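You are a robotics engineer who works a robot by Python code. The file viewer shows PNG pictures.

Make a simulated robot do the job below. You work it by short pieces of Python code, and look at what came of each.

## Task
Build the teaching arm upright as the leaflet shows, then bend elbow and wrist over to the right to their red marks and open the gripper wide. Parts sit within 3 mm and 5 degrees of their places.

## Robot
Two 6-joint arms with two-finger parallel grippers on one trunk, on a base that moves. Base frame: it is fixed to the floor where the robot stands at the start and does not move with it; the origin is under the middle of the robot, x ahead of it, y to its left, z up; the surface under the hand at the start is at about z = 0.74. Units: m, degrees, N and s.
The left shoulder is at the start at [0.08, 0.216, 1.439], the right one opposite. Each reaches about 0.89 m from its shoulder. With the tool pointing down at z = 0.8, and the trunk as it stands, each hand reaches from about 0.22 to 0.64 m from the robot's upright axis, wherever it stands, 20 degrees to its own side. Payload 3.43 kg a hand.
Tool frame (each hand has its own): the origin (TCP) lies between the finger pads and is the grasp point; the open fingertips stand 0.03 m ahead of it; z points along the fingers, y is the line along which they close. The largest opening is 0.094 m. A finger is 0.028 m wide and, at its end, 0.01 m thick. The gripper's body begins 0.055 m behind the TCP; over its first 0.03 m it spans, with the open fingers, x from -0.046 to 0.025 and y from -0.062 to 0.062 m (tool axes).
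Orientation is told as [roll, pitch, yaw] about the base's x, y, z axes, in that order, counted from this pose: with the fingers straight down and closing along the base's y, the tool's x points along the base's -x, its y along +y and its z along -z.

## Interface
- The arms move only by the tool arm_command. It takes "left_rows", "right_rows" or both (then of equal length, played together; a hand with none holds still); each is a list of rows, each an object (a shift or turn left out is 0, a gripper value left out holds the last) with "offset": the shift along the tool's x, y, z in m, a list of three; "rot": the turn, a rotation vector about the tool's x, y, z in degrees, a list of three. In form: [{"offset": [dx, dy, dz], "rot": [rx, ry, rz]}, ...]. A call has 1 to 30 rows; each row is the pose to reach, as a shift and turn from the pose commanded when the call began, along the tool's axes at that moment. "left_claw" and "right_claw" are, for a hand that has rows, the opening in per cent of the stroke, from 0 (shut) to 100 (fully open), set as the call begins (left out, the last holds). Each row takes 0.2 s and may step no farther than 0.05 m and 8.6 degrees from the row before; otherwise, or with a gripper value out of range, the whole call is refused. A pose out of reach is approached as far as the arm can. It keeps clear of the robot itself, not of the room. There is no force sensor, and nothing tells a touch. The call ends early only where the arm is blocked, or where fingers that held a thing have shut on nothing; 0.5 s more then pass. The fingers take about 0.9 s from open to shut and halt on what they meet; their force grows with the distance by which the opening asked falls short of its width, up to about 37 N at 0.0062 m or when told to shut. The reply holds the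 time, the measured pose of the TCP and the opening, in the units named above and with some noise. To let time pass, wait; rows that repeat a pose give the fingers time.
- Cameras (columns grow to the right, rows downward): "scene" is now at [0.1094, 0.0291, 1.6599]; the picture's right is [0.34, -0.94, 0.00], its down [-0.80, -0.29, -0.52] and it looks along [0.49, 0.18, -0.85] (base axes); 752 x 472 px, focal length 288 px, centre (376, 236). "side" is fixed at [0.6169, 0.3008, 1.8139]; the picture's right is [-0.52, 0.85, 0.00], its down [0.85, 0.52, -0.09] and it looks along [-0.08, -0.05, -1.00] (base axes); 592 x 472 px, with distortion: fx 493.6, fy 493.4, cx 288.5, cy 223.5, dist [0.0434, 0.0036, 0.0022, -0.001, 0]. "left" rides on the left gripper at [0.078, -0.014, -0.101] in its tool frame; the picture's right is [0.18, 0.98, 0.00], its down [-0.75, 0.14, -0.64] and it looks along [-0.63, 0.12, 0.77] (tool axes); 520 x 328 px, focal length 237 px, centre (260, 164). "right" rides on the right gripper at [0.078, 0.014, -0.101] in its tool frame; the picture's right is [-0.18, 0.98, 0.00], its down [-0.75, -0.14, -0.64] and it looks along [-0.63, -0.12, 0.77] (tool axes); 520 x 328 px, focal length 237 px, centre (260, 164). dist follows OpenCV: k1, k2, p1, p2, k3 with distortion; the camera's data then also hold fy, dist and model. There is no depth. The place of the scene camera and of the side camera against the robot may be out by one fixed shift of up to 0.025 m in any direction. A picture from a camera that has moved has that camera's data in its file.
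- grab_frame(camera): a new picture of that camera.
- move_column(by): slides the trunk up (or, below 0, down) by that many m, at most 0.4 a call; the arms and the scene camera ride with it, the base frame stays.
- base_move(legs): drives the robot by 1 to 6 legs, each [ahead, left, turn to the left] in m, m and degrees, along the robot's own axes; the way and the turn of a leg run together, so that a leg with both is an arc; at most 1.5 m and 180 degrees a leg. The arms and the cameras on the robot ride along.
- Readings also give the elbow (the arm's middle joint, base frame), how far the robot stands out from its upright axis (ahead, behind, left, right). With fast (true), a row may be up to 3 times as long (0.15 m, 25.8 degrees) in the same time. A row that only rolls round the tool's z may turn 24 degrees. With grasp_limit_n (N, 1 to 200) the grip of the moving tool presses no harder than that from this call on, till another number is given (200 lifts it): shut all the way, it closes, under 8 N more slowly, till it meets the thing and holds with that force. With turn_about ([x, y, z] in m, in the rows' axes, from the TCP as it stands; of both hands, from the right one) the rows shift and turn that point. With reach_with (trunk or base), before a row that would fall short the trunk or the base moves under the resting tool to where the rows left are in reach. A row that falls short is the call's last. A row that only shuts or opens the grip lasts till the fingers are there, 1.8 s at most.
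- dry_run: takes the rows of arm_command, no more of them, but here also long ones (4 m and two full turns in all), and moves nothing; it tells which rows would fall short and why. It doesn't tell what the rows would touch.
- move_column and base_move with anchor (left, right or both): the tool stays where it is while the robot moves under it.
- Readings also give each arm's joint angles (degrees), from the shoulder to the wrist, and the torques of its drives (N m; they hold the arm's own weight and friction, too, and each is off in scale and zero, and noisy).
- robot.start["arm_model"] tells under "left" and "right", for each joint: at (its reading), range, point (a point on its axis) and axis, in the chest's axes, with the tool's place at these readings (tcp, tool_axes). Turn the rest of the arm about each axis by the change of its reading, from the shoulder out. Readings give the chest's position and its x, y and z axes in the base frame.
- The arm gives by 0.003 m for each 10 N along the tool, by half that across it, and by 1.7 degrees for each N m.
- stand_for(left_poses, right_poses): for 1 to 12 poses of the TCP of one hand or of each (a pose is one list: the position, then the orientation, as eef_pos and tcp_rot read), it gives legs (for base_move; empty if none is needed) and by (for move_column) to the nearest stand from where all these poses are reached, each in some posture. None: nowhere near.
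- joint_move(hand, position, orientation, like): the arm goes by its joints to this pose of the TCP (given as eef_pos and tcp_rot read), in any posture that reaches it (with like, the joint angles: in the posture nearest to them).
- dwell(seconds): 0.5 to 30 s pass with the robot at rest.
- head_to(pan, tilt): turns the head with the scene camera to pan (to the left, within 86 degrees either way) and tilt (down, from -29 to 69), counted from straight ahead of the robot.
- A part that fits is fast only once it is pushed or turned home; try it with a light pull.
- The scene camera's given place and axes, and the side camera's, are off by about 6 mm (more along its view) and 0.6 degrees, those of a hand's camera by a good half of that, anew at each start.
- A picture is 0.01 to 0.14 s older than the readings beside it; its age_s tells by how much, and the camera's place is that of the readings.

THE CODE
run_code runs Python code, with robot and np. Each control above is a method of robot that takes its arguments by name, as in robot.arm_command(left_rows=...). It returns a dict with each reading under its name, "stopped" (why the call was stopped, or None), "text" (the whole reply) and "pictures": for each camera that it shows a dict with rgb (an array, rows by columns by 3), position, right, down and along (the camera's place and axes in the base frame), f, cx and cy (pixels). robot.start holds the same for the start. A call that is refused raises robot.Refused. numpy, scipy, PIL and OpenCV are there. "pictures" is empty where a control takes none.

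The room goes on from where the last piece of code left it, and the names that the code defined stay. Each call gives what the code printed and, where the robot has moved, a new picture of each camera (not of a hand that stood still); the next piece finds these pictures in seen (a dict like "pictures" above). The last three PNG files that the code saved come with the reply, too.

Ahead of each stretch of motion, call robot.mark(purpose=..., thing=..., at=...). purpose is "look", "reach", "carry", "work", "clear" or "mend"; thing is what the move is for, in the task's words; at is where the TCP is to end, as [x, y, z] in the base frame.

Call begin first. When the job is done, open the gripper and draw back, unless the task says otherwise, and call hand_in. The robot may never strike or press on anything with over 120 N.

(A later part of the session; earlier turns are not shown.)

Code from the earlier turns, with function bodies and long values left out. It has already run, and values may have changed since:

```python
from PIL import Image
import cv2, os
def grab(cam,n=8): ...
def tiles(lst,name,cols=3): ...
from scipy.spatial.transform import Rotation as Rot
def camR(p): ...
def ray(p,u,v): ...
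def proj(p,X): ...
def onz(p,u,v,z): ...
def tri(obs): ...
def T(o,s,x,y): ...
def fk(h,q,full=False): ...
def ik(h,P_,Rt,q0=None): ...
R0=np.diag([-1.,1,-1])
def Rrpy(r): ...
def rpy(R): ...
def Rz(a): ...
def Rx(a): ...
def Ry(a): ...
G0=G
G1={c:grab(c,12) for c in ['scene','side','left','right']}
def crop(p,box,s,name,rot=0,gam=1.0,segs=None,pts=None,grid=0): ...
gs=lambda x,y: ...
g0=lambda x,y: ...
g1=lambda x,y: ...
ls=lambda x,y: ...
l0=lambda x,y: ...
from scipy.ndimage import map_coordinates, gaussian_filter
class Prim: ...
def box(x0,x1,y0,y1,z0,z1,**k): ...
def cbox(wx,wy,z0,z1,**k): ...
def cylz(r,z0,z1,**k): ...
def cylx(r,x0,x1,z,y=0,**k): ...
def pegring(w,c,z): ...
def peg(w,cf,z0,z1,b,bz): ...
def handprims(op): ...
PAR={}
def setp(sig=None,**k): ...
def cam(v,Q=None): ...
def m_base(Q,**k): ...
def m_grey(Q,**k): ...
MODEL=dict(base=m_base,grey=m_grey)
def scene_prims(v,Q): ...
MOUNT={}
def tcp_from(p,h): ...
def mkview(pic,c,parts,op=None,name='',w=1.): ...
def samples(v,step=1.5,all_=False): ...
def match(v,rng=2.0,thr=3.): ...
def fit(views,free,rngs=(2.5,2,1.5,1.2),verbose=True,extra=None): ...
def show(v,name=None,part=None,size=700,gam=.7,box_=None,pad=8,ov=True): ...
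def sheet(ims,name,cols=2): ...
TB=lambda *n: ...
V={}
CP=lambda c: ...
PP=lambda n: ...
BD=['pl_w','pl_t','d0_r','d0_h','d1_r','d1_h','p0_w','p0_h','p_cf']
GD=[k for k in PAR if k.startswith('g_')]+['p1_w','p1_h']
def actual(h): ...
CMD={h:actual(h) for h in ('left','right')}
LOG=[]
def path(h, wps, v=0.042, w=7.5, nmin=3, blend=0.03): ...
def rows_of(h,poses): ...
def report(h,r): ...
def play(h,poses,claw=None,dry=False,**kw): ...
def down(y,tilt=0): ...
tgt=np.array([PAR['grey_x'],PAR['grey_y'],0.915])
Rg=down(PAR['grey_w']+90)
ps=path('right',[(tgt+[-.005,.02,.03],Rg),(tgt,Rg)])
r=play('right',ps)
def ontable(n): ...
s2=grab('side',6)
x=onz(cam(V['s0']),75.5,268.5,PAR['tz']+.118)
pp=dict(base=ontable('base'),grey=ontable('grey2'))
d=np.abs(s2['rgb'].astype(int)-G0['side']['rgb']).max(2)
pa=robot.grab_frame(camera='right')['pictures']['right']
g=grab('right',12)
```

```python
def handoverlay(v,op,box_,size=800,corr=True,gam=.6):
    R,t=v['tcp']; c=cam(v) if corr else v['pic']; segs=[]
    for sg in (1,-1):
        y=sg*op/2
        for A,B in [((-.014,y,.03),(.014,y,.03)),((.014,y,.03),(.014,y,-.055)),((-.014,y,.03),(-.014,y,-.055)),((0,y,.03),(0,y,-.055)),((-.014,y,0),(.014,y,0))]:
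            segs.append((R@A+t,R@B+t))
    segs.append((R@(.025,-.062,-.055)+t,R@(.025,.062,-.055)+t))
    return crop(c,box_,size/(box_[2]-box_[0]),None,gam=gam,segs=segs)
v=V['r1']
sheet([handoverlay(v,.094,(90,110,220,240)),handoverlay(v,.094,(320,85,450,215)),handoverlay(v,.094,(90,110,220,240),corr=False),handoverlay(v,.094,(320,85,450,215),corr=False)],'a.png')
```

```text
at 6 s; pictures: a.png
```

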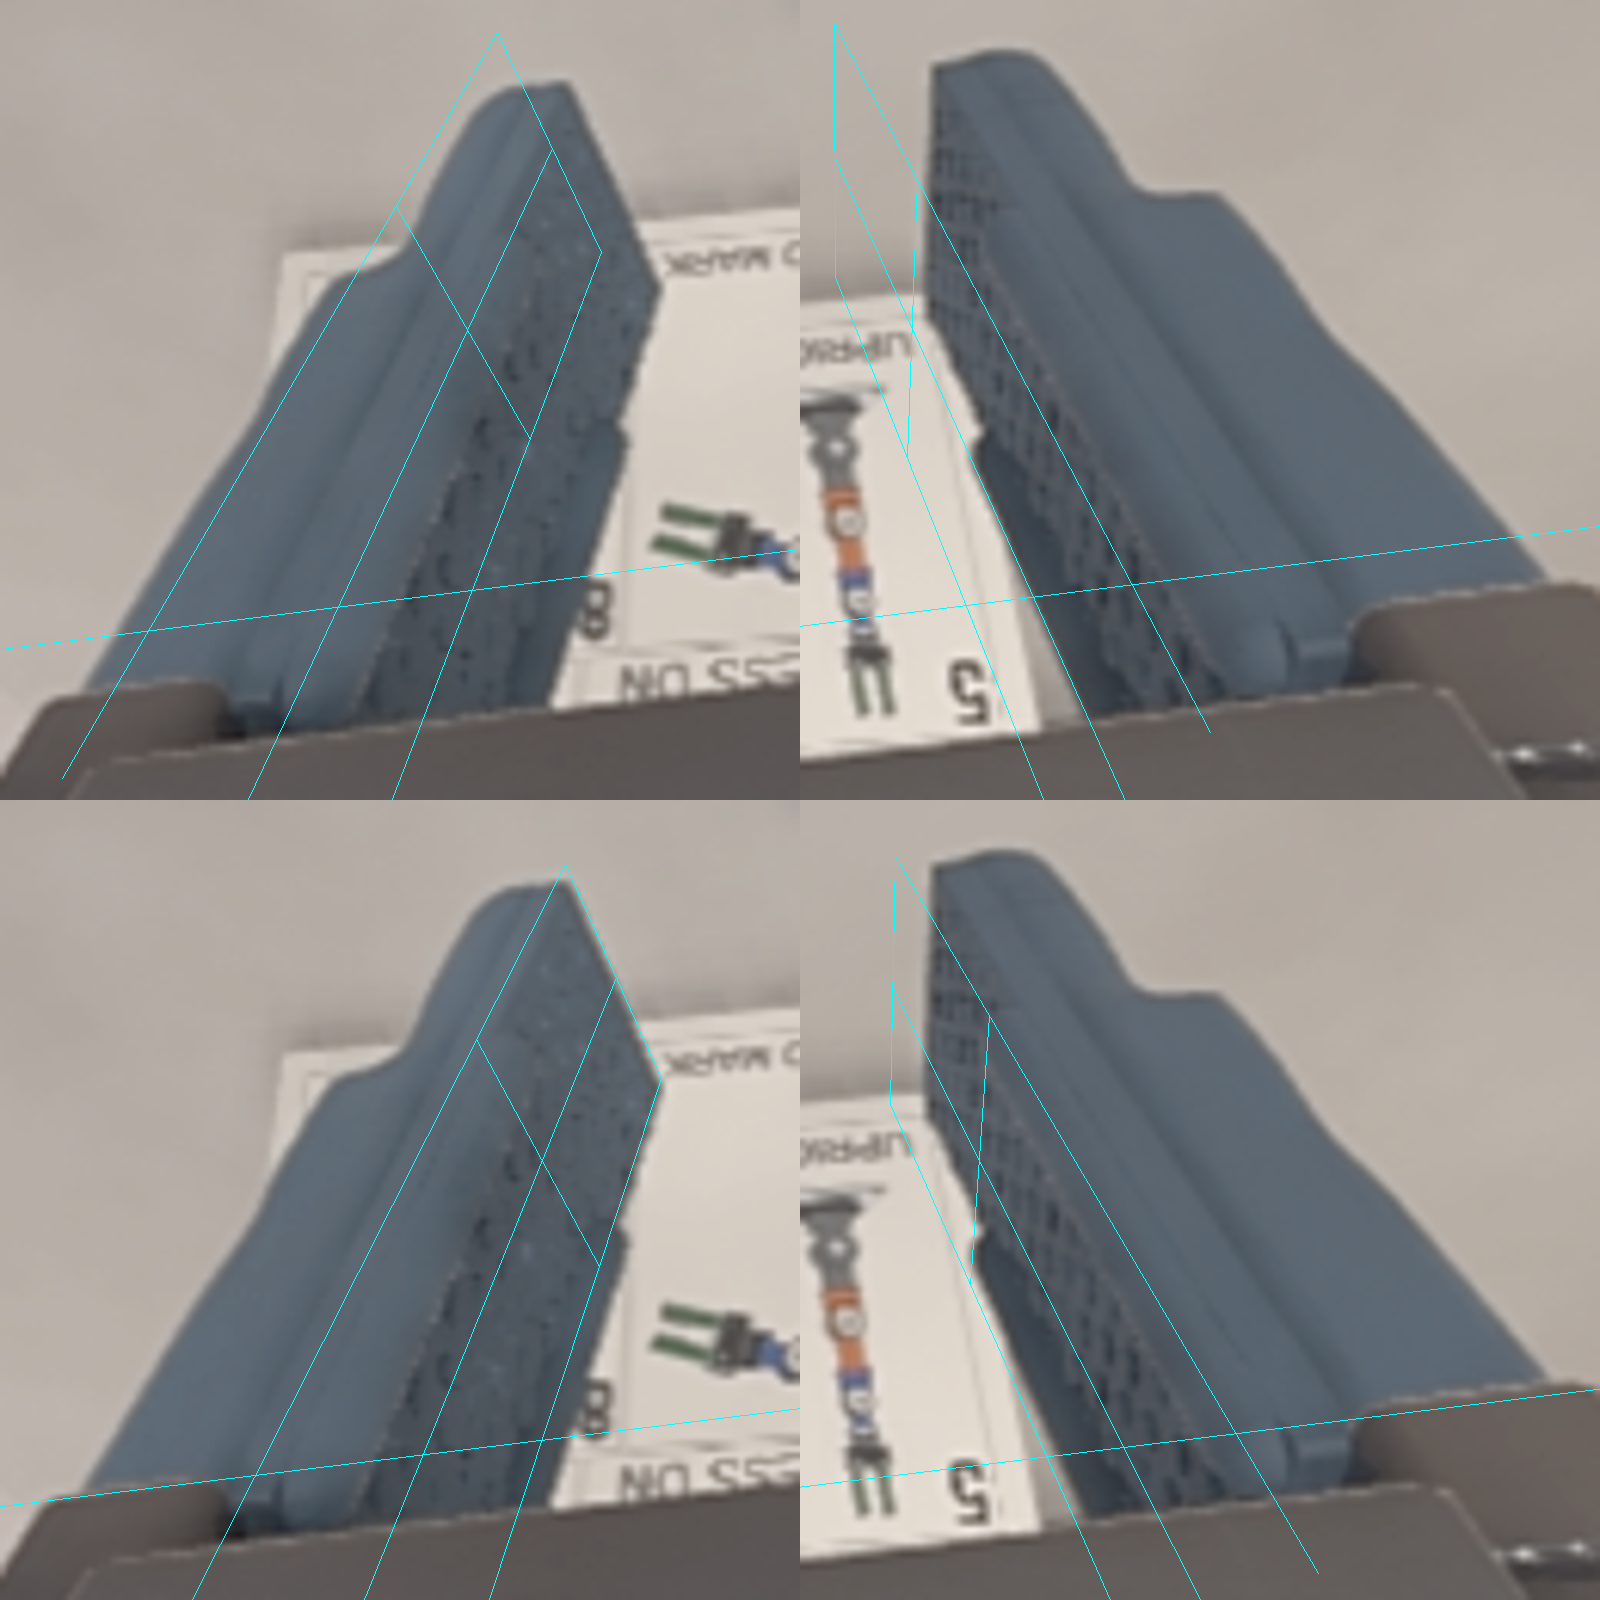

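```python
def cam(v,Q=None):
    Q=PAR if Q is None else Q; p=v['pic']; c=v['cam']
    if 'R' not in v: v['R']=camR(p)
    R=v['R']; t=np.array([Q[f'{c}_t{i}'] for i in 'xyz']); w=np.radians([Q[f'{c}_r{i}'] for i in 'xyz'])
    R2=cv2.Rodrigues(w)[0].T@R; pos=np.array(p['position'])+R.T@t
    A,b=viewtf(v,Q); pos=A@pos+b; R2=R2@A.T
    q=dict(p); q['position']=pos; q['right'],q['down'],q['along']=R2; return q
def viewtf(v,Q):
    A=np.eye(3); b=np.zeros(3); n=v['name']
    if n+'_tx' in Q and 'tcp' in v:
        A=cv2.Rodrigues(np.radians([Q[f'{n}_r{i}'] for i in 'xyz']))[0]; c=v['tcp'][1]; b=c-A@c+np.array([Q[f'{n}_t{i}'] for i in 'xyz'])
    if v.get('pre'):
        B=Rz(Q['odo_w']); A=B@A; b=B@b+np.array([Q['odo_x'],Q['odo_y'],0])
    return A,b
def vnoise(n,st=.0006,sr=.1):
    for i in 'xyz': setp(st,**{f'{n}_t{i}':0}); setp(sr,**{f'{n}_r{i}':0})
def handprims(op):
    L=[box(-.046,.0255,-.066,.066,-.14,-.055,use=False)]
    for sg in (1,-1):
        L.append(box(-.016,.016,sg*(op/2+.0003),sg*(op/2+.022),-.056,.005,use=False))
        L.append(box(-.015,.015,sg*(op/2+.0003),sg*(op/2+.012),.005,.032,use=False))
    return L
for k in ('r0','r1','r2'):
    vnoise(k); V[k]['occ']=[p.tf(*V[k]['tcp']) for p in handprims(.094)]
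V['r0']['pre']=True; setp(.005,odo_x=0,odo_y=0); setp(.4,odo_w=0)
setp(.0007,tip_hw=.0135); setp(.0005,tip_z=.03)
TIPS={'right':[((1,-1),T((90,110),800/130,569,82)),((-1,-1),T((90,110),800/130,662,288)),((1,1),T((320,85),800/130,132,64)),((-1,1),T((320,85),800/130,126,318))]}
def tipres(Q):
    out=[]
    for h,L in TIPS.items():
        M,t=MOUNT[h]; v=dict(pic=dict(position=t,right=M[0],down=M[1],along=M[2],f=236.8,cx=260.,cy=164.),cam=h,name='none')
        c=cam(v,Q)
        for (sx,sy),uv in L: out+=list((proj(c,[sx*Q['tip_hw'],sy*.047,Q['tip_z']])[0]-uv)/.4)
    return np.array(out)
V['r2']['parts']=pp
FREE=CP('side')+CP('right')+CP('r0')+CP('r1')+CP('r2')+PP('odo')+PP('base')+PP('grey')+PP('grey2')+['tz','tip_hw','tip_z']+BD+GD
fit([V[k] for k in ('s0','r0','r1','r2','s2')],FREE,rngs=(2,2.5,2.5,2,1.5,1.2),extra=tipres)
print(tipres(PAR))
sheet([show(V[k],part=p,size=480) for p in ('base','grey') for k in ('s2','r0','r1','r2')],'a.png',4)
V['l1']=mkview(G1['left'],'left',{},name='l1'); v=V['l1']
sheet([handoverlay(v,.094,(120,85,200,165),corr=False),handoverlay(v,.094,(300,105,380,185),corr=False)],'b.png')
```

```text
side_tx=4.96(2.82); side_ty=2.50(2.89); side_tz=8.90(1.67); side_rx=0.08(0.15); side_ry=-0.51(0.15); side_rz=-0.51(0.11); right_tx=-2.56(0.28); right_ty=-2.50(0.45); right_tz=4.95(0.53); right_rx=-0.25(0.12); right_ry=0.32(0.09); right_rz=-0.19(0.09); r0_tx=0.06(0.60); r0_ty=-0.07(0.60); r0_tz=0.30(0.44); r0_rx=0.00(0.08); r0_ry=-0.01(0.09); r0_rz=0.04(0.10); r1_tx=0.71(0.56); r1_ty=0.09(0.59); r1_tz=0.05(0.48); r1_rx=-0.08(0.08); r1_ry=-0.08(0.09); r1_rz=0.17(0.08); r2_tx=-0.79(0.56); r2_ty=-0.03(0.58); r2_tz=-0.31(0.45); r2_rx=0.03(0.07); r2_ry=0.08(0.09); r2_rz=-0.08(0.08); odo_x=4.36(1.06); odo_y=-4.52(1.84); odo_w=0.28(0.13); base_x=692.67(0.74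); base_y=343.04(0.62); base_w=9.27(0.13); grey_x=752.69(0.76); grey_y=-52.48(0.62); grey_w=-48.10(0.31); grey2_x=834.02(0.80); grey2_y=-44.11(0.61); grey2_w=-44.65(0.26); tz=737.47(1.02); tip_hw=13.54(0.14); tip_z=29.83(0.49); pl_w=128.85(0.28); pl_t=6.10(0.21); d0_r=45.45(0.12); d0_h=13.09(0.29); d1_r=40.83(0.13); d1_h=27.13(0.28); p0_w=28.56(0.20); p0_h=14.56(0.29); p_cf=0.30(0.01); g_fw=49.85(0.27); g_fh=18.42(0.43); g_r=28.45(0.12); g_l=43.11(0.26); g_z=46.73(0.32); g_hr=10.64(0.17); g_nx=32.83(0.65); g_ny=33.20(0.66); g_h=105.09(0.42); g_tt=3.45(0.51); g_tw=43.41(0.23); g_ht=2.58(0.23); p1_w=24.61(0.19); p1_h=14.20(0.22)
[('s0', 635, 0.12), ('r0', 674, 0.3), ('r1', 769, 0.2), ('r2', 558, 0.18), ('s2', 639, 0.13)]
[-0.5164 -2.0351  0.3343  0.8342  0.9205  1.9451 -1.1898 -0.9806]
at 6 s; pictures: a.png, b.png
```

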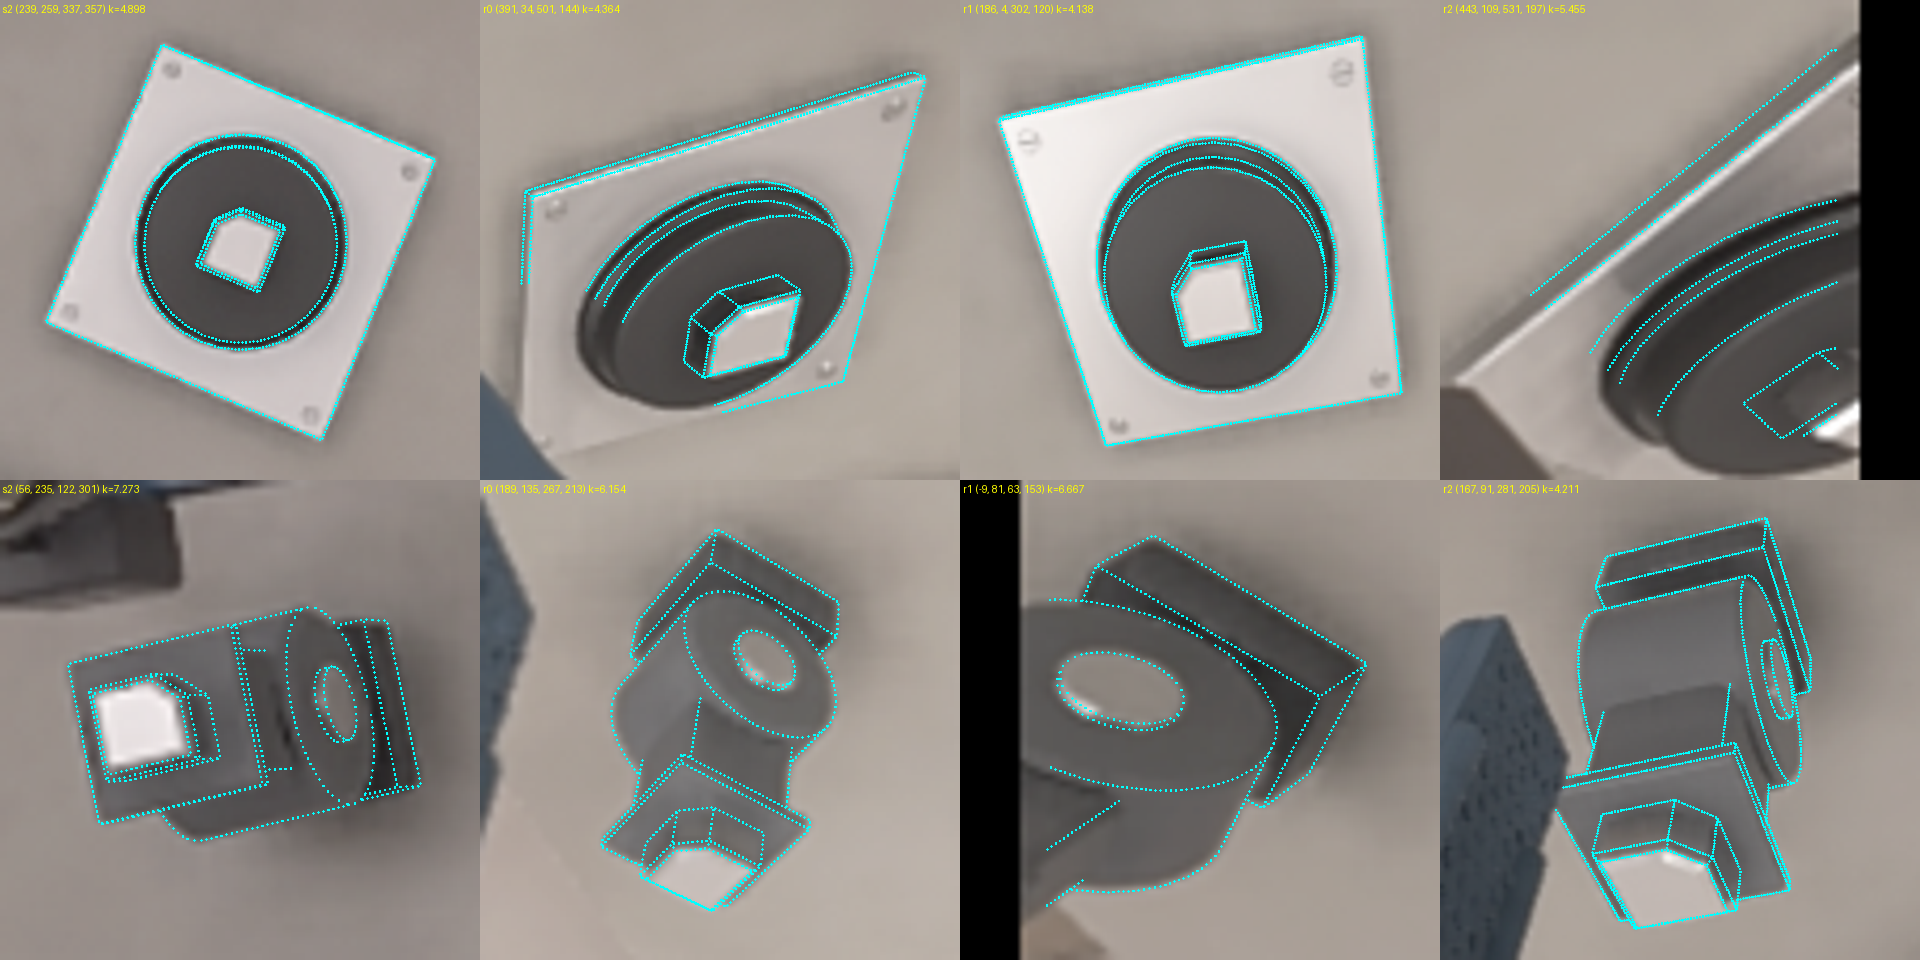

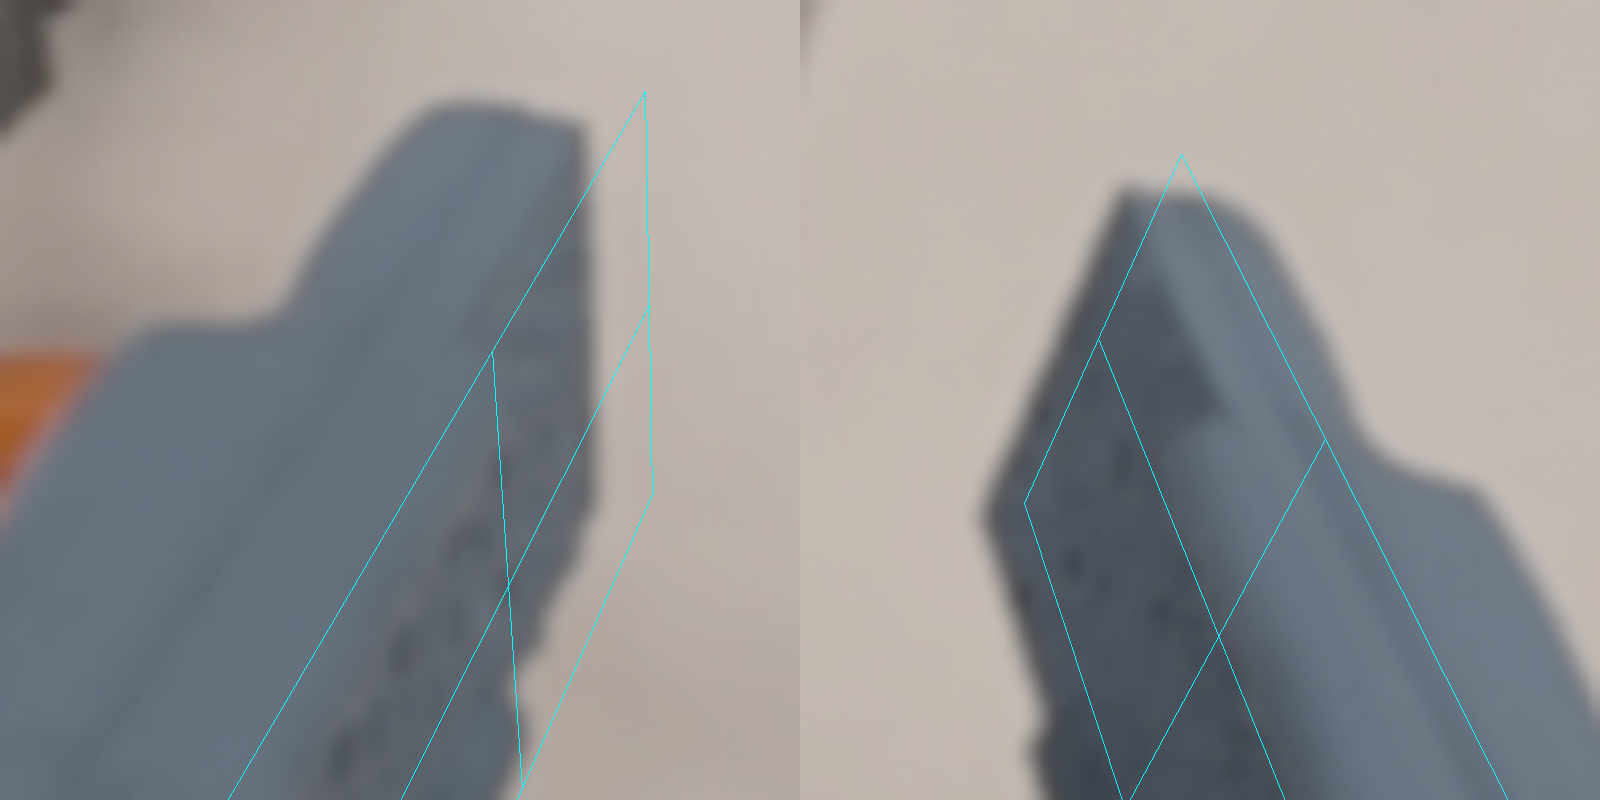

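```python
TIPS['left']=[((1,-1),T((120,85),10,583,122)),((-1,-1),T((120,85),10,598,505)),((1,1),T((300,105),10,322,184)),((-1,1),T((300,105),10,178,518))]
for c in ('right','left','side','scene'):
    setp(.015 if c!='side' else .004,**{c+'_df':0}); setp(.03 if c!='side' else .005,**{c+'_k1':0}); setp(1.,**{c+'_dcx':0,c+'_dcy':0})
IP=lambda c:[c+'_df',c+'_k1',c+'_dcx',c+'_dcy']
def cam(v,Q=None):
    Q=PAR if Q is None else Q; p=v['pic']; c=v['cam']
    if 'R' not in v: v['R']=camR(p)
    R=v['R']; t=np.array([Q[f'{c}_t{i}'] for i in 'xyz']); w=np.radians([Q[f'{c}_r{i}'] for i in 'xyz'])
    R2=cv2.Rodrigues(w)[0].T@R; pos=np.array(p['position'])+R.T@t
    A,b=viewtf(v,Q); pos=A@pos+b; R2=R2@A.T
    q=dict(p); q['position']=pos; q['right'],q['down'],q['along']=R2
    q['f']=p['f']*(1+Q[c+'_df']); q['fy']=p.get('fy',p['f'])*(1+Q[c+'_df']); q['cx']=p['cx']+Q[c+'_dcx']; q['cy']=p['cy']+Q[c+'_dcy']
    d=np.array(p.get('dist',np.zeros(5)),float); d[0]+=Q[c+'_k1']; q['dist']=d
    return q
def m_table(Q,**k): return [box(0,.9,0,Q['tb_l'],-2e-5,0,name='top')]
MODEL['table']=m_table; setp(.02,table_x=.5635,table_y=-.2015,tb_l=1.035); setp(3,table_w=8.8)
for k in ('s0','s2','r0','r2'): V[k]['parts']=dict(V[k]['parts'],table=ontable('table'))
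V['s0']['mask']=[[(0,300),(70,300),(70,472),(0,472)],[(480,400),(592,400),(592,472),(480,472)],[(135,120),(225,120),(225,172),(135,150)]]
V['s2']['mask']=[[(0,100),(160,100),(160,170),(80,260),(70,472),(0,472)],[(480,400),(592,400),(592,472),(480,472)]]
V['r0']['mask']=[[(0,150),(190,150),(190,328),(0,328)]]
fit([V[k] for k in ('s0','s2')],PP('table')+['tb_l'],rngs=(4,3,2))
FREE=CP('side')+CP('right')+IP('right')+IP('side')+CP('r0')+CP('r1')+CP('r2')+PP('odo')+PP('base')+PP('grey')+PP('grey2')+PP('table')+['tb_l','tz','tip_hw','tip_z']+BD+GD+CP('left')
fit([V[k] for k in ('s0','r0','r1','r2','s2')],FREE,rngs=(2,2.5,2.5,2,2,1.5,1.2),extra=tipres)
print(tipres(PAR))
sheet([show(V[k],part=p,size=480) for p in ('base','grey') for k in ('s2','r0','r1','r2')],'a.png',4)
sheet([show(V[k],box_=(0,0,520,328),size=900) for k in ('r0','r2')]+[show(V['s0'],box_=(0,100,592,472),size=900)],'b.png',2)
```

```text
table_x=569.33(0.17); table_y=-202.04(0.24); table_w=9.21(0.01); tb_l=1034.20(0.29)
[('s0', 1132, 0.13), ('s2', 938, 0.13)]
side_tx=7.99(2.69); side_ty=3.12(2.53); side_tz=9.19(4.11); side_rx=0.12(0.14); side_ry=-0.58(0.14); side_rz=-0.53(0.11); right_tx=-2.31(0.33); right_ty=-2.46(0.46); right_tz=5.58(0.76); right_rx=-0.20(0.15); right_ry=0.33(0.10); right_rz=-0.19(0.09); right_df=-4.00(3.87); right_k1=0.00(1.22); right_dcx=0.43(0.44); right_dcy=-0.15(0.61); side_df=-1.19(3.61); side_k1=2.44(4.38); side_dcx=0.75(0.90); side_dcy=0.24(0.88); r0_tx=0.06(0.60); r0_ty=-0.02(0.60); r0_tz=0.38(0.46); r0_rx=-0.07(0.07); r0_ry=-0.00(0.09); r0_rz=0.01(0.10); r1_tx=0.71(0.56); r1_ty=0.06(0.59); r1_tz=0.02(0.50); r1_rx=-0.04(0.08); r1_ry=-0.08(0.09); r1_rz=0.19(0.08); r2_tx=-0.78(0.56); r2_ty=-0.05(0.59); r2_tz=-0.37(0.48); r2_rx=0.06(0.07); r2_ry=0.10(0.09); r2_rz=-0.07(0.08); odo_x=4.32(1.00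); odo_y=-1.47(1.72); odo_w=0.10(0.12); base_x=691.98(0.85); base_y=342.85(0.72); base_w=9.22(0.13); grey_x=752.16(0.84); grey_y=-52.72(0.65); grey_w=-48.18(0.31); grey2_x=833.65(0.83); grey2_y=-44.39(0.63); grey2_w=-44.79(0.27); table_x=568.71(1.04); table_y=-202.02(0.92); table_w=9.22(0.11); tb_l=1033.27(2.50); tz=737.82(1.15); tip_hw=13.47(0.10); tip_z=29.80(0.49); pl_w=128.97(0.30); pl_t=6.34(0.20); d0_r=45.36(0.13); d0_h=14.04(0.27); d1_r=40.68(0.14); d1_h=28.00(0.26); p0_w=28.54(0.20); p0_h=13.98(0.28); p_cf=0.30(0.01); g_fw=49.68(0.26); g_fh=18.40(0.43); g_r=28.47(0.12); g_l=42.97(0.27); g_z=46.90(0.32); g_hr=10.63(0.18); g_nx=32.46(0.68); g_ny=33.55(0.66); g_h=105.26(0.45); g_tt=3.57(0.49); g_tw=43.16(0.24); g_ht=2.76(0.23); p1_w=24.74(0.18); p1_h=14.11(0.21); left_tx=3.36(0.92); left_ty=-1.17(0.91); left_tz=0.04(0.55); left_rx=0.02(0.32); left_ry=0.07(0.31); left_rz=-0.07(0.15)
[('s0', 1109, 0.16), ('r0', 1221, 0.12), ('r1', 773, 0.17), ('r2', 623, 0.18), ('s2', 920, 0.15)]
[-0.539  -1.8533  0.2885  0.6208  0.9344  2.1495 -1.1302 -1.2013  0.2434 -0.3138 -0.1354  0.5376  0.1749 -0.0262 -0.2391 -0.205 ]
at 6 s; pictures: a.png, b.png
```

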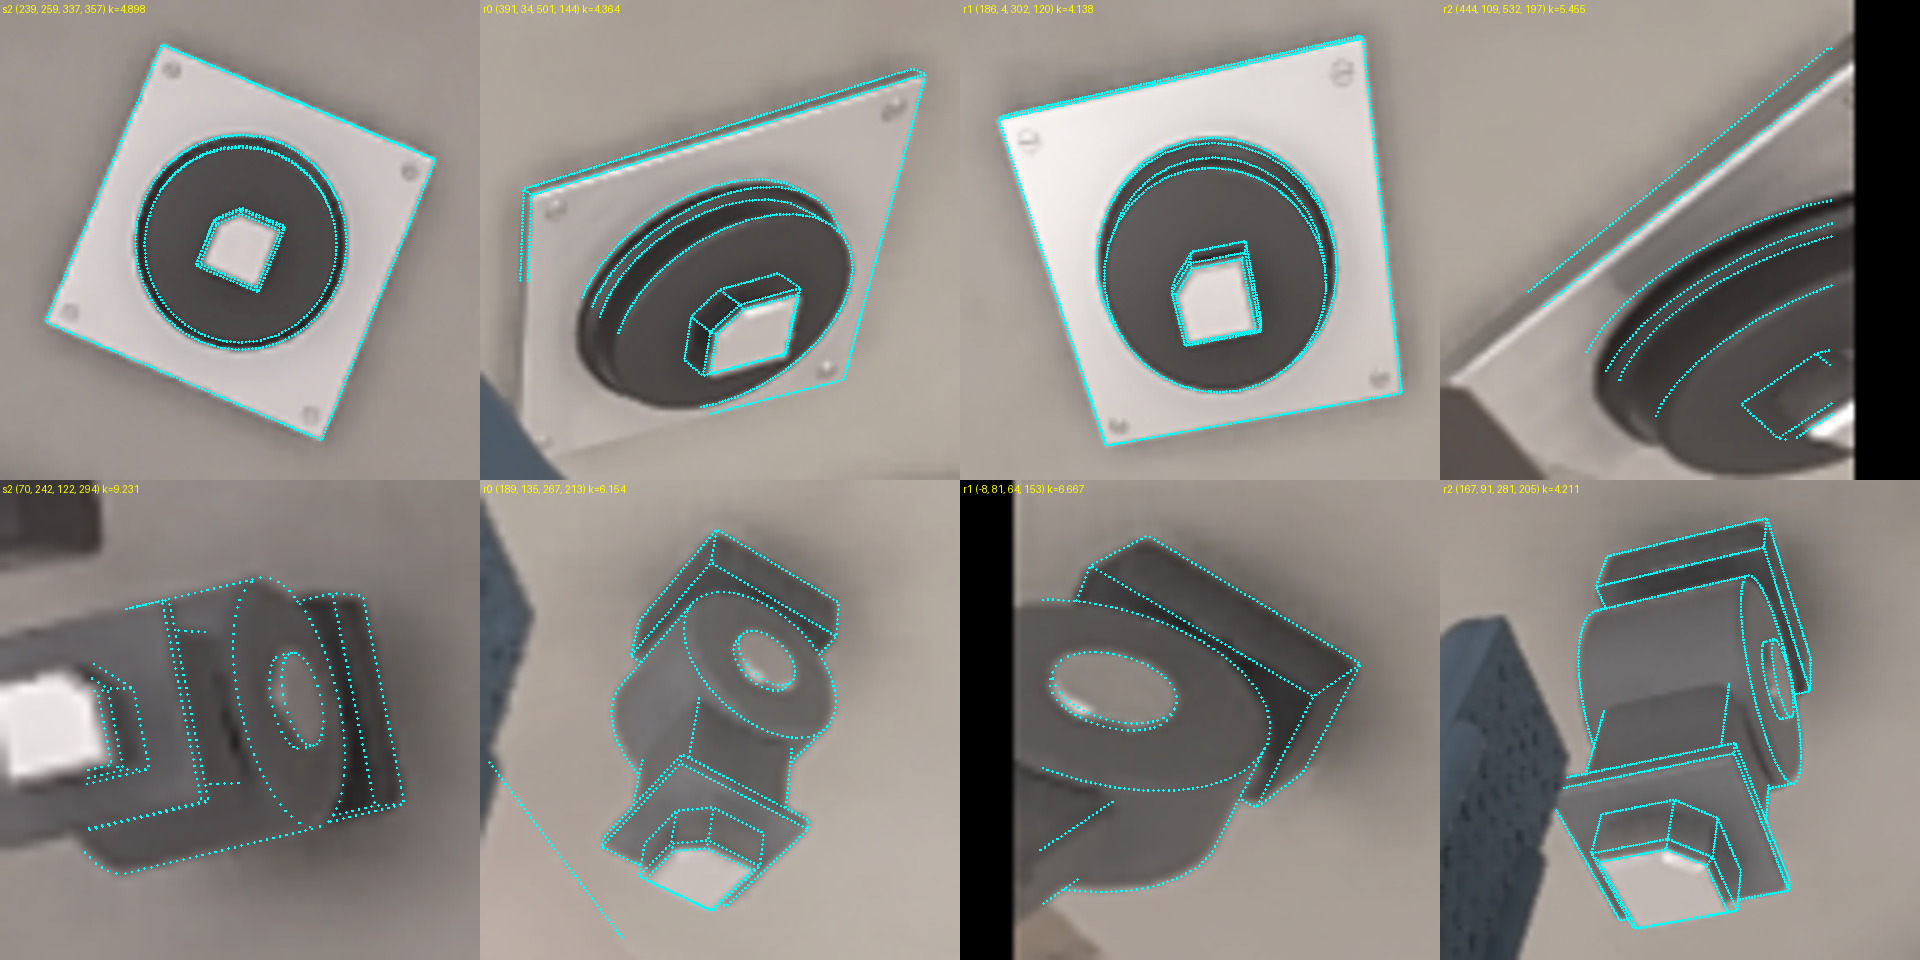

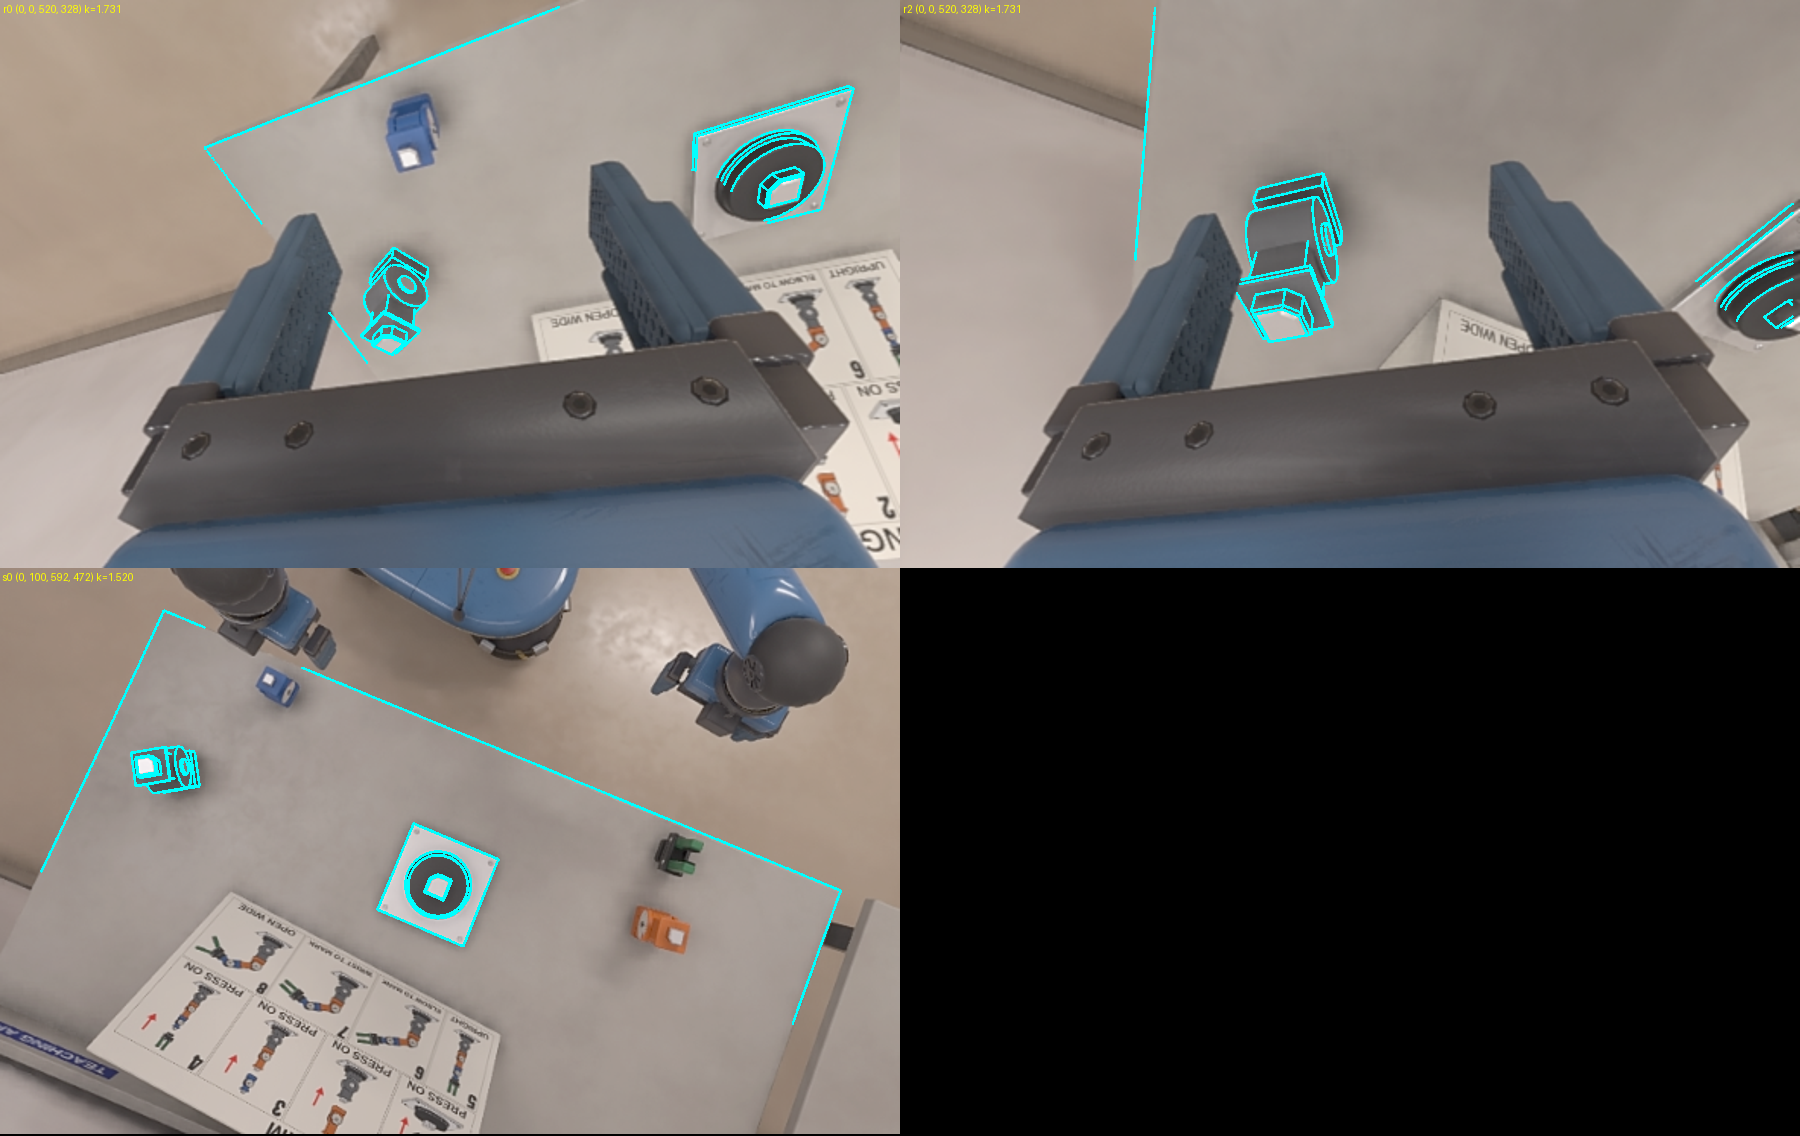

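```python
for c in ('right','side'):
    for k in IP(c): PAR[k]=0.
for k in ('r0','r1','r2'): vnoise(k,.0012,.15)
V['r2']['skip']={'base.plate','base.d0','base.d1','base.pegface'}
FREE=[k for k in FREE if k not in IP('right')+IP('side')]
fit([V[k] for k in ('s0','r0','r1','r2','s2')],FREE,rngs=(2,1.5,1.2),extra=tipres)
def rel(v,R,t):
    # world pose (in the fit's frame) -> pose as the arm's own readings of view v would have it
    A,b=viewtf(v,PAR); return A.T@R,A.T@(t-b)
Rg_,tg=rel(V['r2'],*ontable('grey2')(PAR)); print(tg)
gp=np.array([tg[0],tg[1],tg[2]+.096]); Rg=down(PAR['grey2_w']+90)
robot.mark(purpose='reach',thing='grey shoulder part of the teaching arm',at=gp.tolist())
r=robot.move_column(by=-0.11,anchor='right'); print(r['text']); report('right',r)
ps=path('right',[(gp+[0,0,.075],Rg),(gp,Rg)],v=.03,blend=.015)
play('right',ps,dry=True)
v=mkview(grab('right',8),'right',dict(grey=ontable('tmp')),name='r3'); setp(tmp_x=PAR['grey2_x'],tmp_y=PAR['grey2_y'],tmp_w=PAR['grey2_w'])
fit([v],PP('tmp'),rngs=(4,3,2,1.5))
```

```text
side_tx=8.53(2.44); side_ty=7.32(2.42); side_tz=9.59(2.59); side_rx=0.35(0.12); side_ry=-0.66(0.12); side_rz=-0.28(0.15); right_tx=-2.07(0.36); right_ty=-2.01(0.47); right_tz=5.06(0.52); right_rx=-0.05(0.13); right_ry=0.13(0.12); right_rz=-0.12(0.11); r0_tx=0.16(1.17); r0_ty=0.02(1.17); r0_tz=1.34(0.78); r0_rx=-0.05(0.10); r0_ry=-0.07(0.12); r0_rz=0.00(0.14); r1_tx=1.45(1.02); r1_ty=-0.13(1.13); r1_tz=-0.05(0.82); r1_rx=0.04(0.10); r1_ry=-0.10(0.12); r1_rz=0.15(0.11); r2_tx=-1.67(1.02); r2_ty=0.05(1.13); r2_tz=-1.15(0.82); r2_rx=-0.06(0.11); r2_ry=0.12(0.13); r2_rz=0.00(0.13); odo_x=2.78(1.65); odo_y=0.40(2.24); odo_w=0.01(0.16); base_x=692.10(1.12); base_y=342.91(1.12); base_w=9.02(0.16); grey_x=751.16(1.18); grey_y=-52.61(1.09); grey_w=-48.35(0.33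); grey2_x=832.35(1.28); grey2_y=-44.69(1.09); grey2_w=-44.70(0.30); table_x=566.54(1.32); table_y=-201.48(1.48); table_w=8.96(0.15); tb_l=1032.37(3.51); tz=736.95(1.53); tip_hw=13.46(0.10); tip_z=29.81(0.49); pl_w=128.58(0.45); pl_t=7.46(0.36); d0_r=45.26(0.17); d0_h=15.02(0.37); d1_r=40.61(0.17); d1_h=28.90(0.36); p0_w=28.68(0.21); p0_h=13.99(0.33); p_cf=0.31(0.01); g_fw=49.77(0.29); g_fh=18.29(0.40); g_r=28.47(0.14); g_l=42.71(0.30); g_z=46.85(0.33); g_hr=10.62(0.18); g_nx=32.20(0.67); g_ny=33.64(0.67); g_h=105.34(0.52); g_tt=3.56(0.50); g_tw=43.00(0.28); g_ht=2.86(0.23); p1_w=24.68(0.19); p1_h=14.08(0.22); left_tx=3.36(0.92); left_ty=-1.16(0.91); left_tz=0.06(0.55); left_rx=0.02(0.32); left_ry=0.07(0.31); left_rz=-0.07(0.15)
[('s0', 1106, 0.17), ('r0', 1266, 0.11), ('r1', 766, 0.17), ('r2', 449, 0.18), ('s2', 916, 0.15)]
[ 0.8344 -0.0446  0.7383]
time_s: 8.1
left_eef_pos: [0.3986, 0.7685, 0.8621]
left_tcp_rot: [0.1, 0.0, 8.4]
left_opening: 0.094
left_joint angles: [45.8, 6.1, 0.0, 107.9, 0.0, -114.0, -45.8]
left_joint torques: [-0.23, 10.31, -0.6, 6.45, -0.03, -0.02, 0.06]
left_elbow: [0.2174, 0.5184, 0.9694]
right_eef_pos: [0.7467, -0.0518, 0.9155]
right_tcp_rot: [0.0, 0.0, 41.4]
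right_opening: 0.0939
right_joint angles: [17.9, 29.2, 0.0, 83.8, 0.1, -112.9, -51.0]
right_joint torques: [0.02, 16.21, -0.29, 6.94, 0.07, 0.04, 0.01]
right_elbow: [0.4426, -0.0009, 1.0307]
trunk travel left (down, up): [-0.661, 0.179]
robot x, y, heading: [0.1294, 0.2361, 8.5]
stands out: [0.62, 0.41, 0.551, 0.434]
chest position: [0.1279, 0.2358, 1.3286]
chest axes: [[0.9893, 0.1456, -0.0003], [-0.1456, 0.9893, 0.0], [0.0003, 0.0001, 1.0]]
head pan, tilt: [20.1, 58.7]
right t 8.1 stopped None | cmd [ 0.7469 -0.0509  0.915 ] [ 0.    0.   41.43] | act [ 0.7485 -0.0513  0.9149] [ 0.05 -0.19 41.37] | read [0.7467, -0.0518, 0.9155] [0.0, 0.0, 41.4] open 0.0939
   q [17.9, 29.2, 0.0, 83.8, 0.1, -112.9, -51.0] tau [0.02, 16.21, -0.29, 6.94, 0.07, 0.04, 0.01]
8 every row is in reach
tmp_x=833.24(0.14); tmp_y=-46.76(0.12); tmp_w=-47.44(0.37)
[('r3', 251, 0.61)]
at 8 s; pictures: scene, left, side
```

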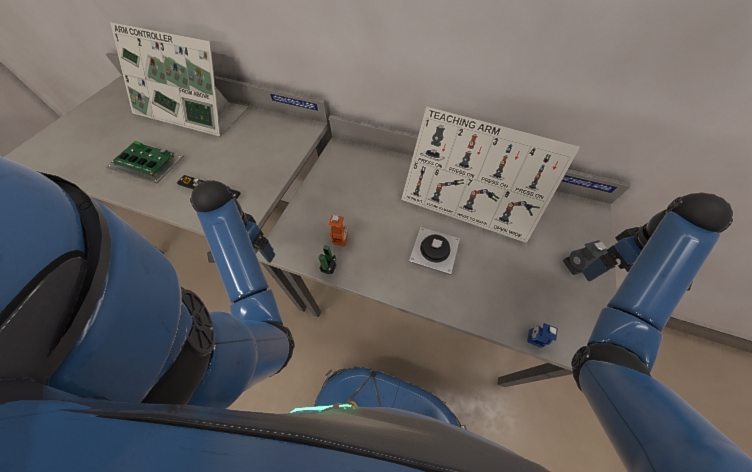

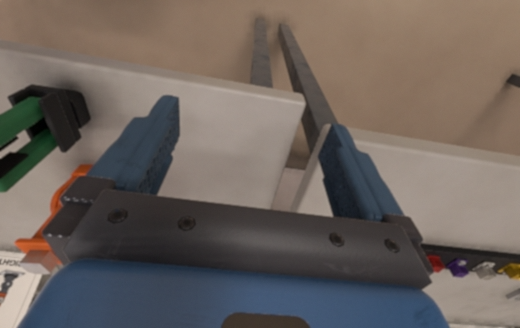

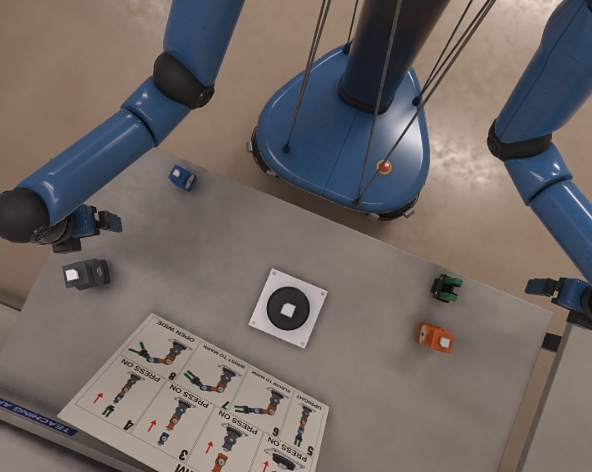

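```python
s3=grab('side',6); G3={'left':grab('left',12),'scene':grab('scene',6),'side':s3,'right':grab('right',12)}
x=onz(cam(V['s0']),72,274,PAR['tz']+.119); print(x)
setp(.02,grey3_x=x[0],grey3_y=x[1]); setp(10,grey3_w=-44)
pp3=dict(base=ontable('base'),grey=ontable('grey3'),table=ontable('table'))
V['s3']=mkview(s3,'side',dict(base=ontable('base'),grey=ontable('grey3')),name='s3'); V['r3']=mkview(G3['right'],'right',pp3,name='r3')
fit([V['s3']],PP('grey3'),rngs=(3,2,1.5))
setp(tmp_x=PAR['grey3_x'],tmp_y=PAR['grey3_y'],tmp_w=PAR['grey3_w']); fit([v],PP('tmp'),rngs=(4,3,2,1.5))
for k in ('r0','r1','r3'): vnoise(k,.0008,.1)
setp(.003,odo_x=0,odo_y=0); setp(.2,odo_w=0)
FREE=CP('side')+CP('right')+CP('r0')+CP('r1')+CP('r3')+PP('odo')+PP('base')+PP('grey')+PP('grey3')+PP('table')+['tb_l','tz','tip_hw','tip_z']+BD+GD+CP('left')
fit([V[k] for k in ('s0','r0','r1','r3','s3')],FREE,rngs=(3,3,2.5,2,2,1.5,1.2),extra=tipres)
sheet([show(V[k],part=p,size=480) for p in ('base','grey') for k in ('s3','r0','r1','r3')],'a.png',4)
```

```text
[ 0.8445 -0.0443  0.8559]
grey3_x=845.13(0.14); grey3_y=-43.62(0.14); grey3_w=-44.45(0.51)
[('s3', 656, 0.13)]
tmp_x=840.89(0.07); tmp_y=-43.60(0.07); tmp_w=-44.82(0.26)
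[('r3', 405, 0.26)]
side_tx=5.24(1.86); side_ty=1.10(2.16); side_tz=11.18(1.87); side_rx=0.07(0.11); side_ry=-0.37(0.10); side_rz=0.01(0.12); right_tx=-2.29(0.29); right_ty=-2.37(0.43); right_tz=4.98(0.52); right_rx=-0.19(0.11); right_ry=0.18(0.10); right_rz=0.04(0.09); r0_tx=0.02(0.78); r0_ty=0.16(0.78); r0_tz=0.37(0.54); r0_rx=-0.05(0.07); r0_ry=0.03(0.09); r0_rz=-0.04(0.09); r1_tx=-0.02(0.71); r1_ty=-0.25(0.76); r1_tz=0.13(0.59); r1_rx=0.05(0.07); r1_ry=-0.01(0.09); r1_rz=-0.06(0.07); r3_tx=0.01(0.70); r3_ty=0.07(0.76); r3_tz=-0.44(0.56); r3_rx=0.07(0.07); r3_ry=-0.01(0.09); r3_rz=0.10(0.07); odo_x=0.30(1.12); odo_y=2.31(1.46); odo_w=-0.08(0.10); base_x=690.49(0.82); base_y=343.25(0.77); base_w=8.70(0.13); grey_x=746.97(0.86); grey_y=-51.50(0.75); grey_w=-48.91(0.31); grey3_x=840.52(0.94); grey3_y=-43.14(0.76); grey3_w=-45.03(0.26); table_x=562.83(0.99); table_y=-200.07(1.07); table_w=8.70(0.12); tb_l=1033.06(2.49); tz=737.43(1.14); tip_hw=13.47(0.10); tip_z=29.81(0.49); pl_w=128.35(0.32); pl_t=7.90(0.19); d0_r=45.20(0.13); d0_h=15.24(0.23); d1_r=40.71(0.14); d1_h=28.89(0.26); p0_w=28.51(0.21); p0_h=13.89(0.31); p_cf=0.30(0.01); g_fw=49.83(0.28); g_fh=18.15(0.43); g_r=28.57(0.12); g_l=42.93(0.29); g_z=46.70(0.32); g_hr=10.71(0.17); g_nx=32.41(0.56); g_ny=33.80(0.63); g_h=104.94(0.42); g_tt=-0.33(0.34); g_tw=43.77(0.22); g_ht=2.36(0.25); p1_w=24.79(0.19); p1_h=14.33(0.22); left_tx=3.36(0.92); left_ty=-1.18(0.91); left_tz=0.04(0.55); left_rx=0.02(0.32); left_ry=0.07(0.31); left_rz=-0.07(0.15)
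[('s0', 1106, 0.15), ('r0', 1325, 0.1), ('r1', 771, 0.19), ('r3', 629, 0.19), ('s3', 649, 0.14)]
at 8 s; pictures: a.png
```

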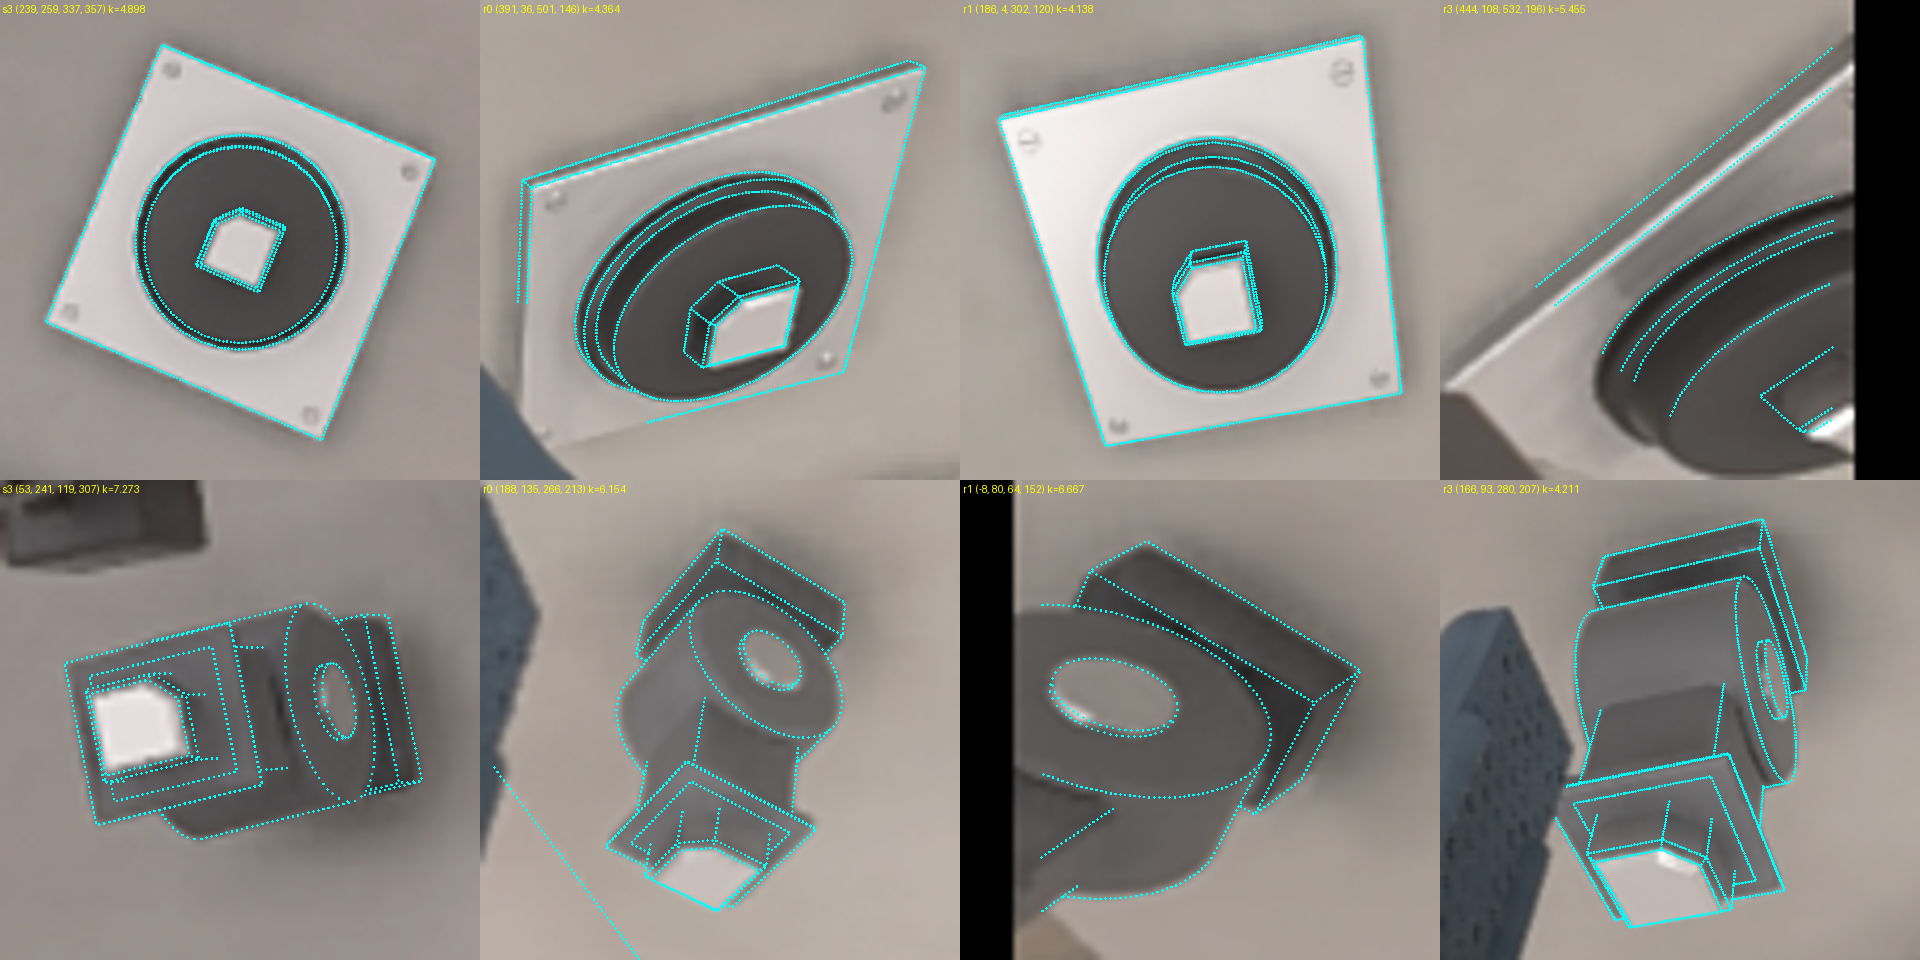

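```python
setp(.0002,g_tt=.003); setp(.001,pl_t=.006)
fit([V[k] for k in ('s0','r0','r1','r3','s3')],FREE,rngs=(1.5,1.2),extra=tipres,verbose=False)
gp=np.array([PAR['grey3_x'],PAR['grey3_y'],PAR['tz']+.096]); Rg=down(PAR['grey3_w']+90); print(gp,PAR['grey3_w'])
CMD['right']=(np.array([.7480,-.0515,.9150]),Rrpy([.05,-.1,41.4]))
robot.mark(purpose='reach',thing='grey shoulder part of the teaching arm',at=gp.tolist())
r=play('right',path('right',[(gp+[-.01,0,.075],Rg),(gp+[0,0,.068],Rg)],v=.035,blend=.01))
V['r4']=mkview(grab('right',12),'right',dict(grey=ontable('tmp')),name='r4'); setp(tmp_x=PAR['grey3_x'],tmp_y=PAR['grey3_y'],tmp_w=PAR['grey3_w'])
fit([V['r4']],PP('tmp'),rngs=(3,2,1.5))
sheet([show(V['r4']),show(V['r4'],ov=False)],'a.png')
```

```text
[ 0.8404 -0.0433  0.8331] -45.08288831453475
right t 9.6 stopped None | cmd [ 0.8404 -0.0433  0.9011] [ 0.    0.   44.92] | act [ 0.8401 -0.0445  0.9008] [ 0.05  0.01 44.83] | read [0.838, -0.0451, 0.9004] [-0.1, 0.1, 44.9] open 0.0939
   q [15.8, 45.9, 0.0, 51.4, 0.0, -97.3, -52.3] tau [-0.33, 19.82, -0.27, 7.82, -0.07, 0.11, 0.06]
tmp_x=841.35(0.04); tmp_y=-43.53(0.04); tmp_w=-45.07(0.16)
[('r4', 419, 0.26)]
at 10 s; pictures: scene, right, side, a.png
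```

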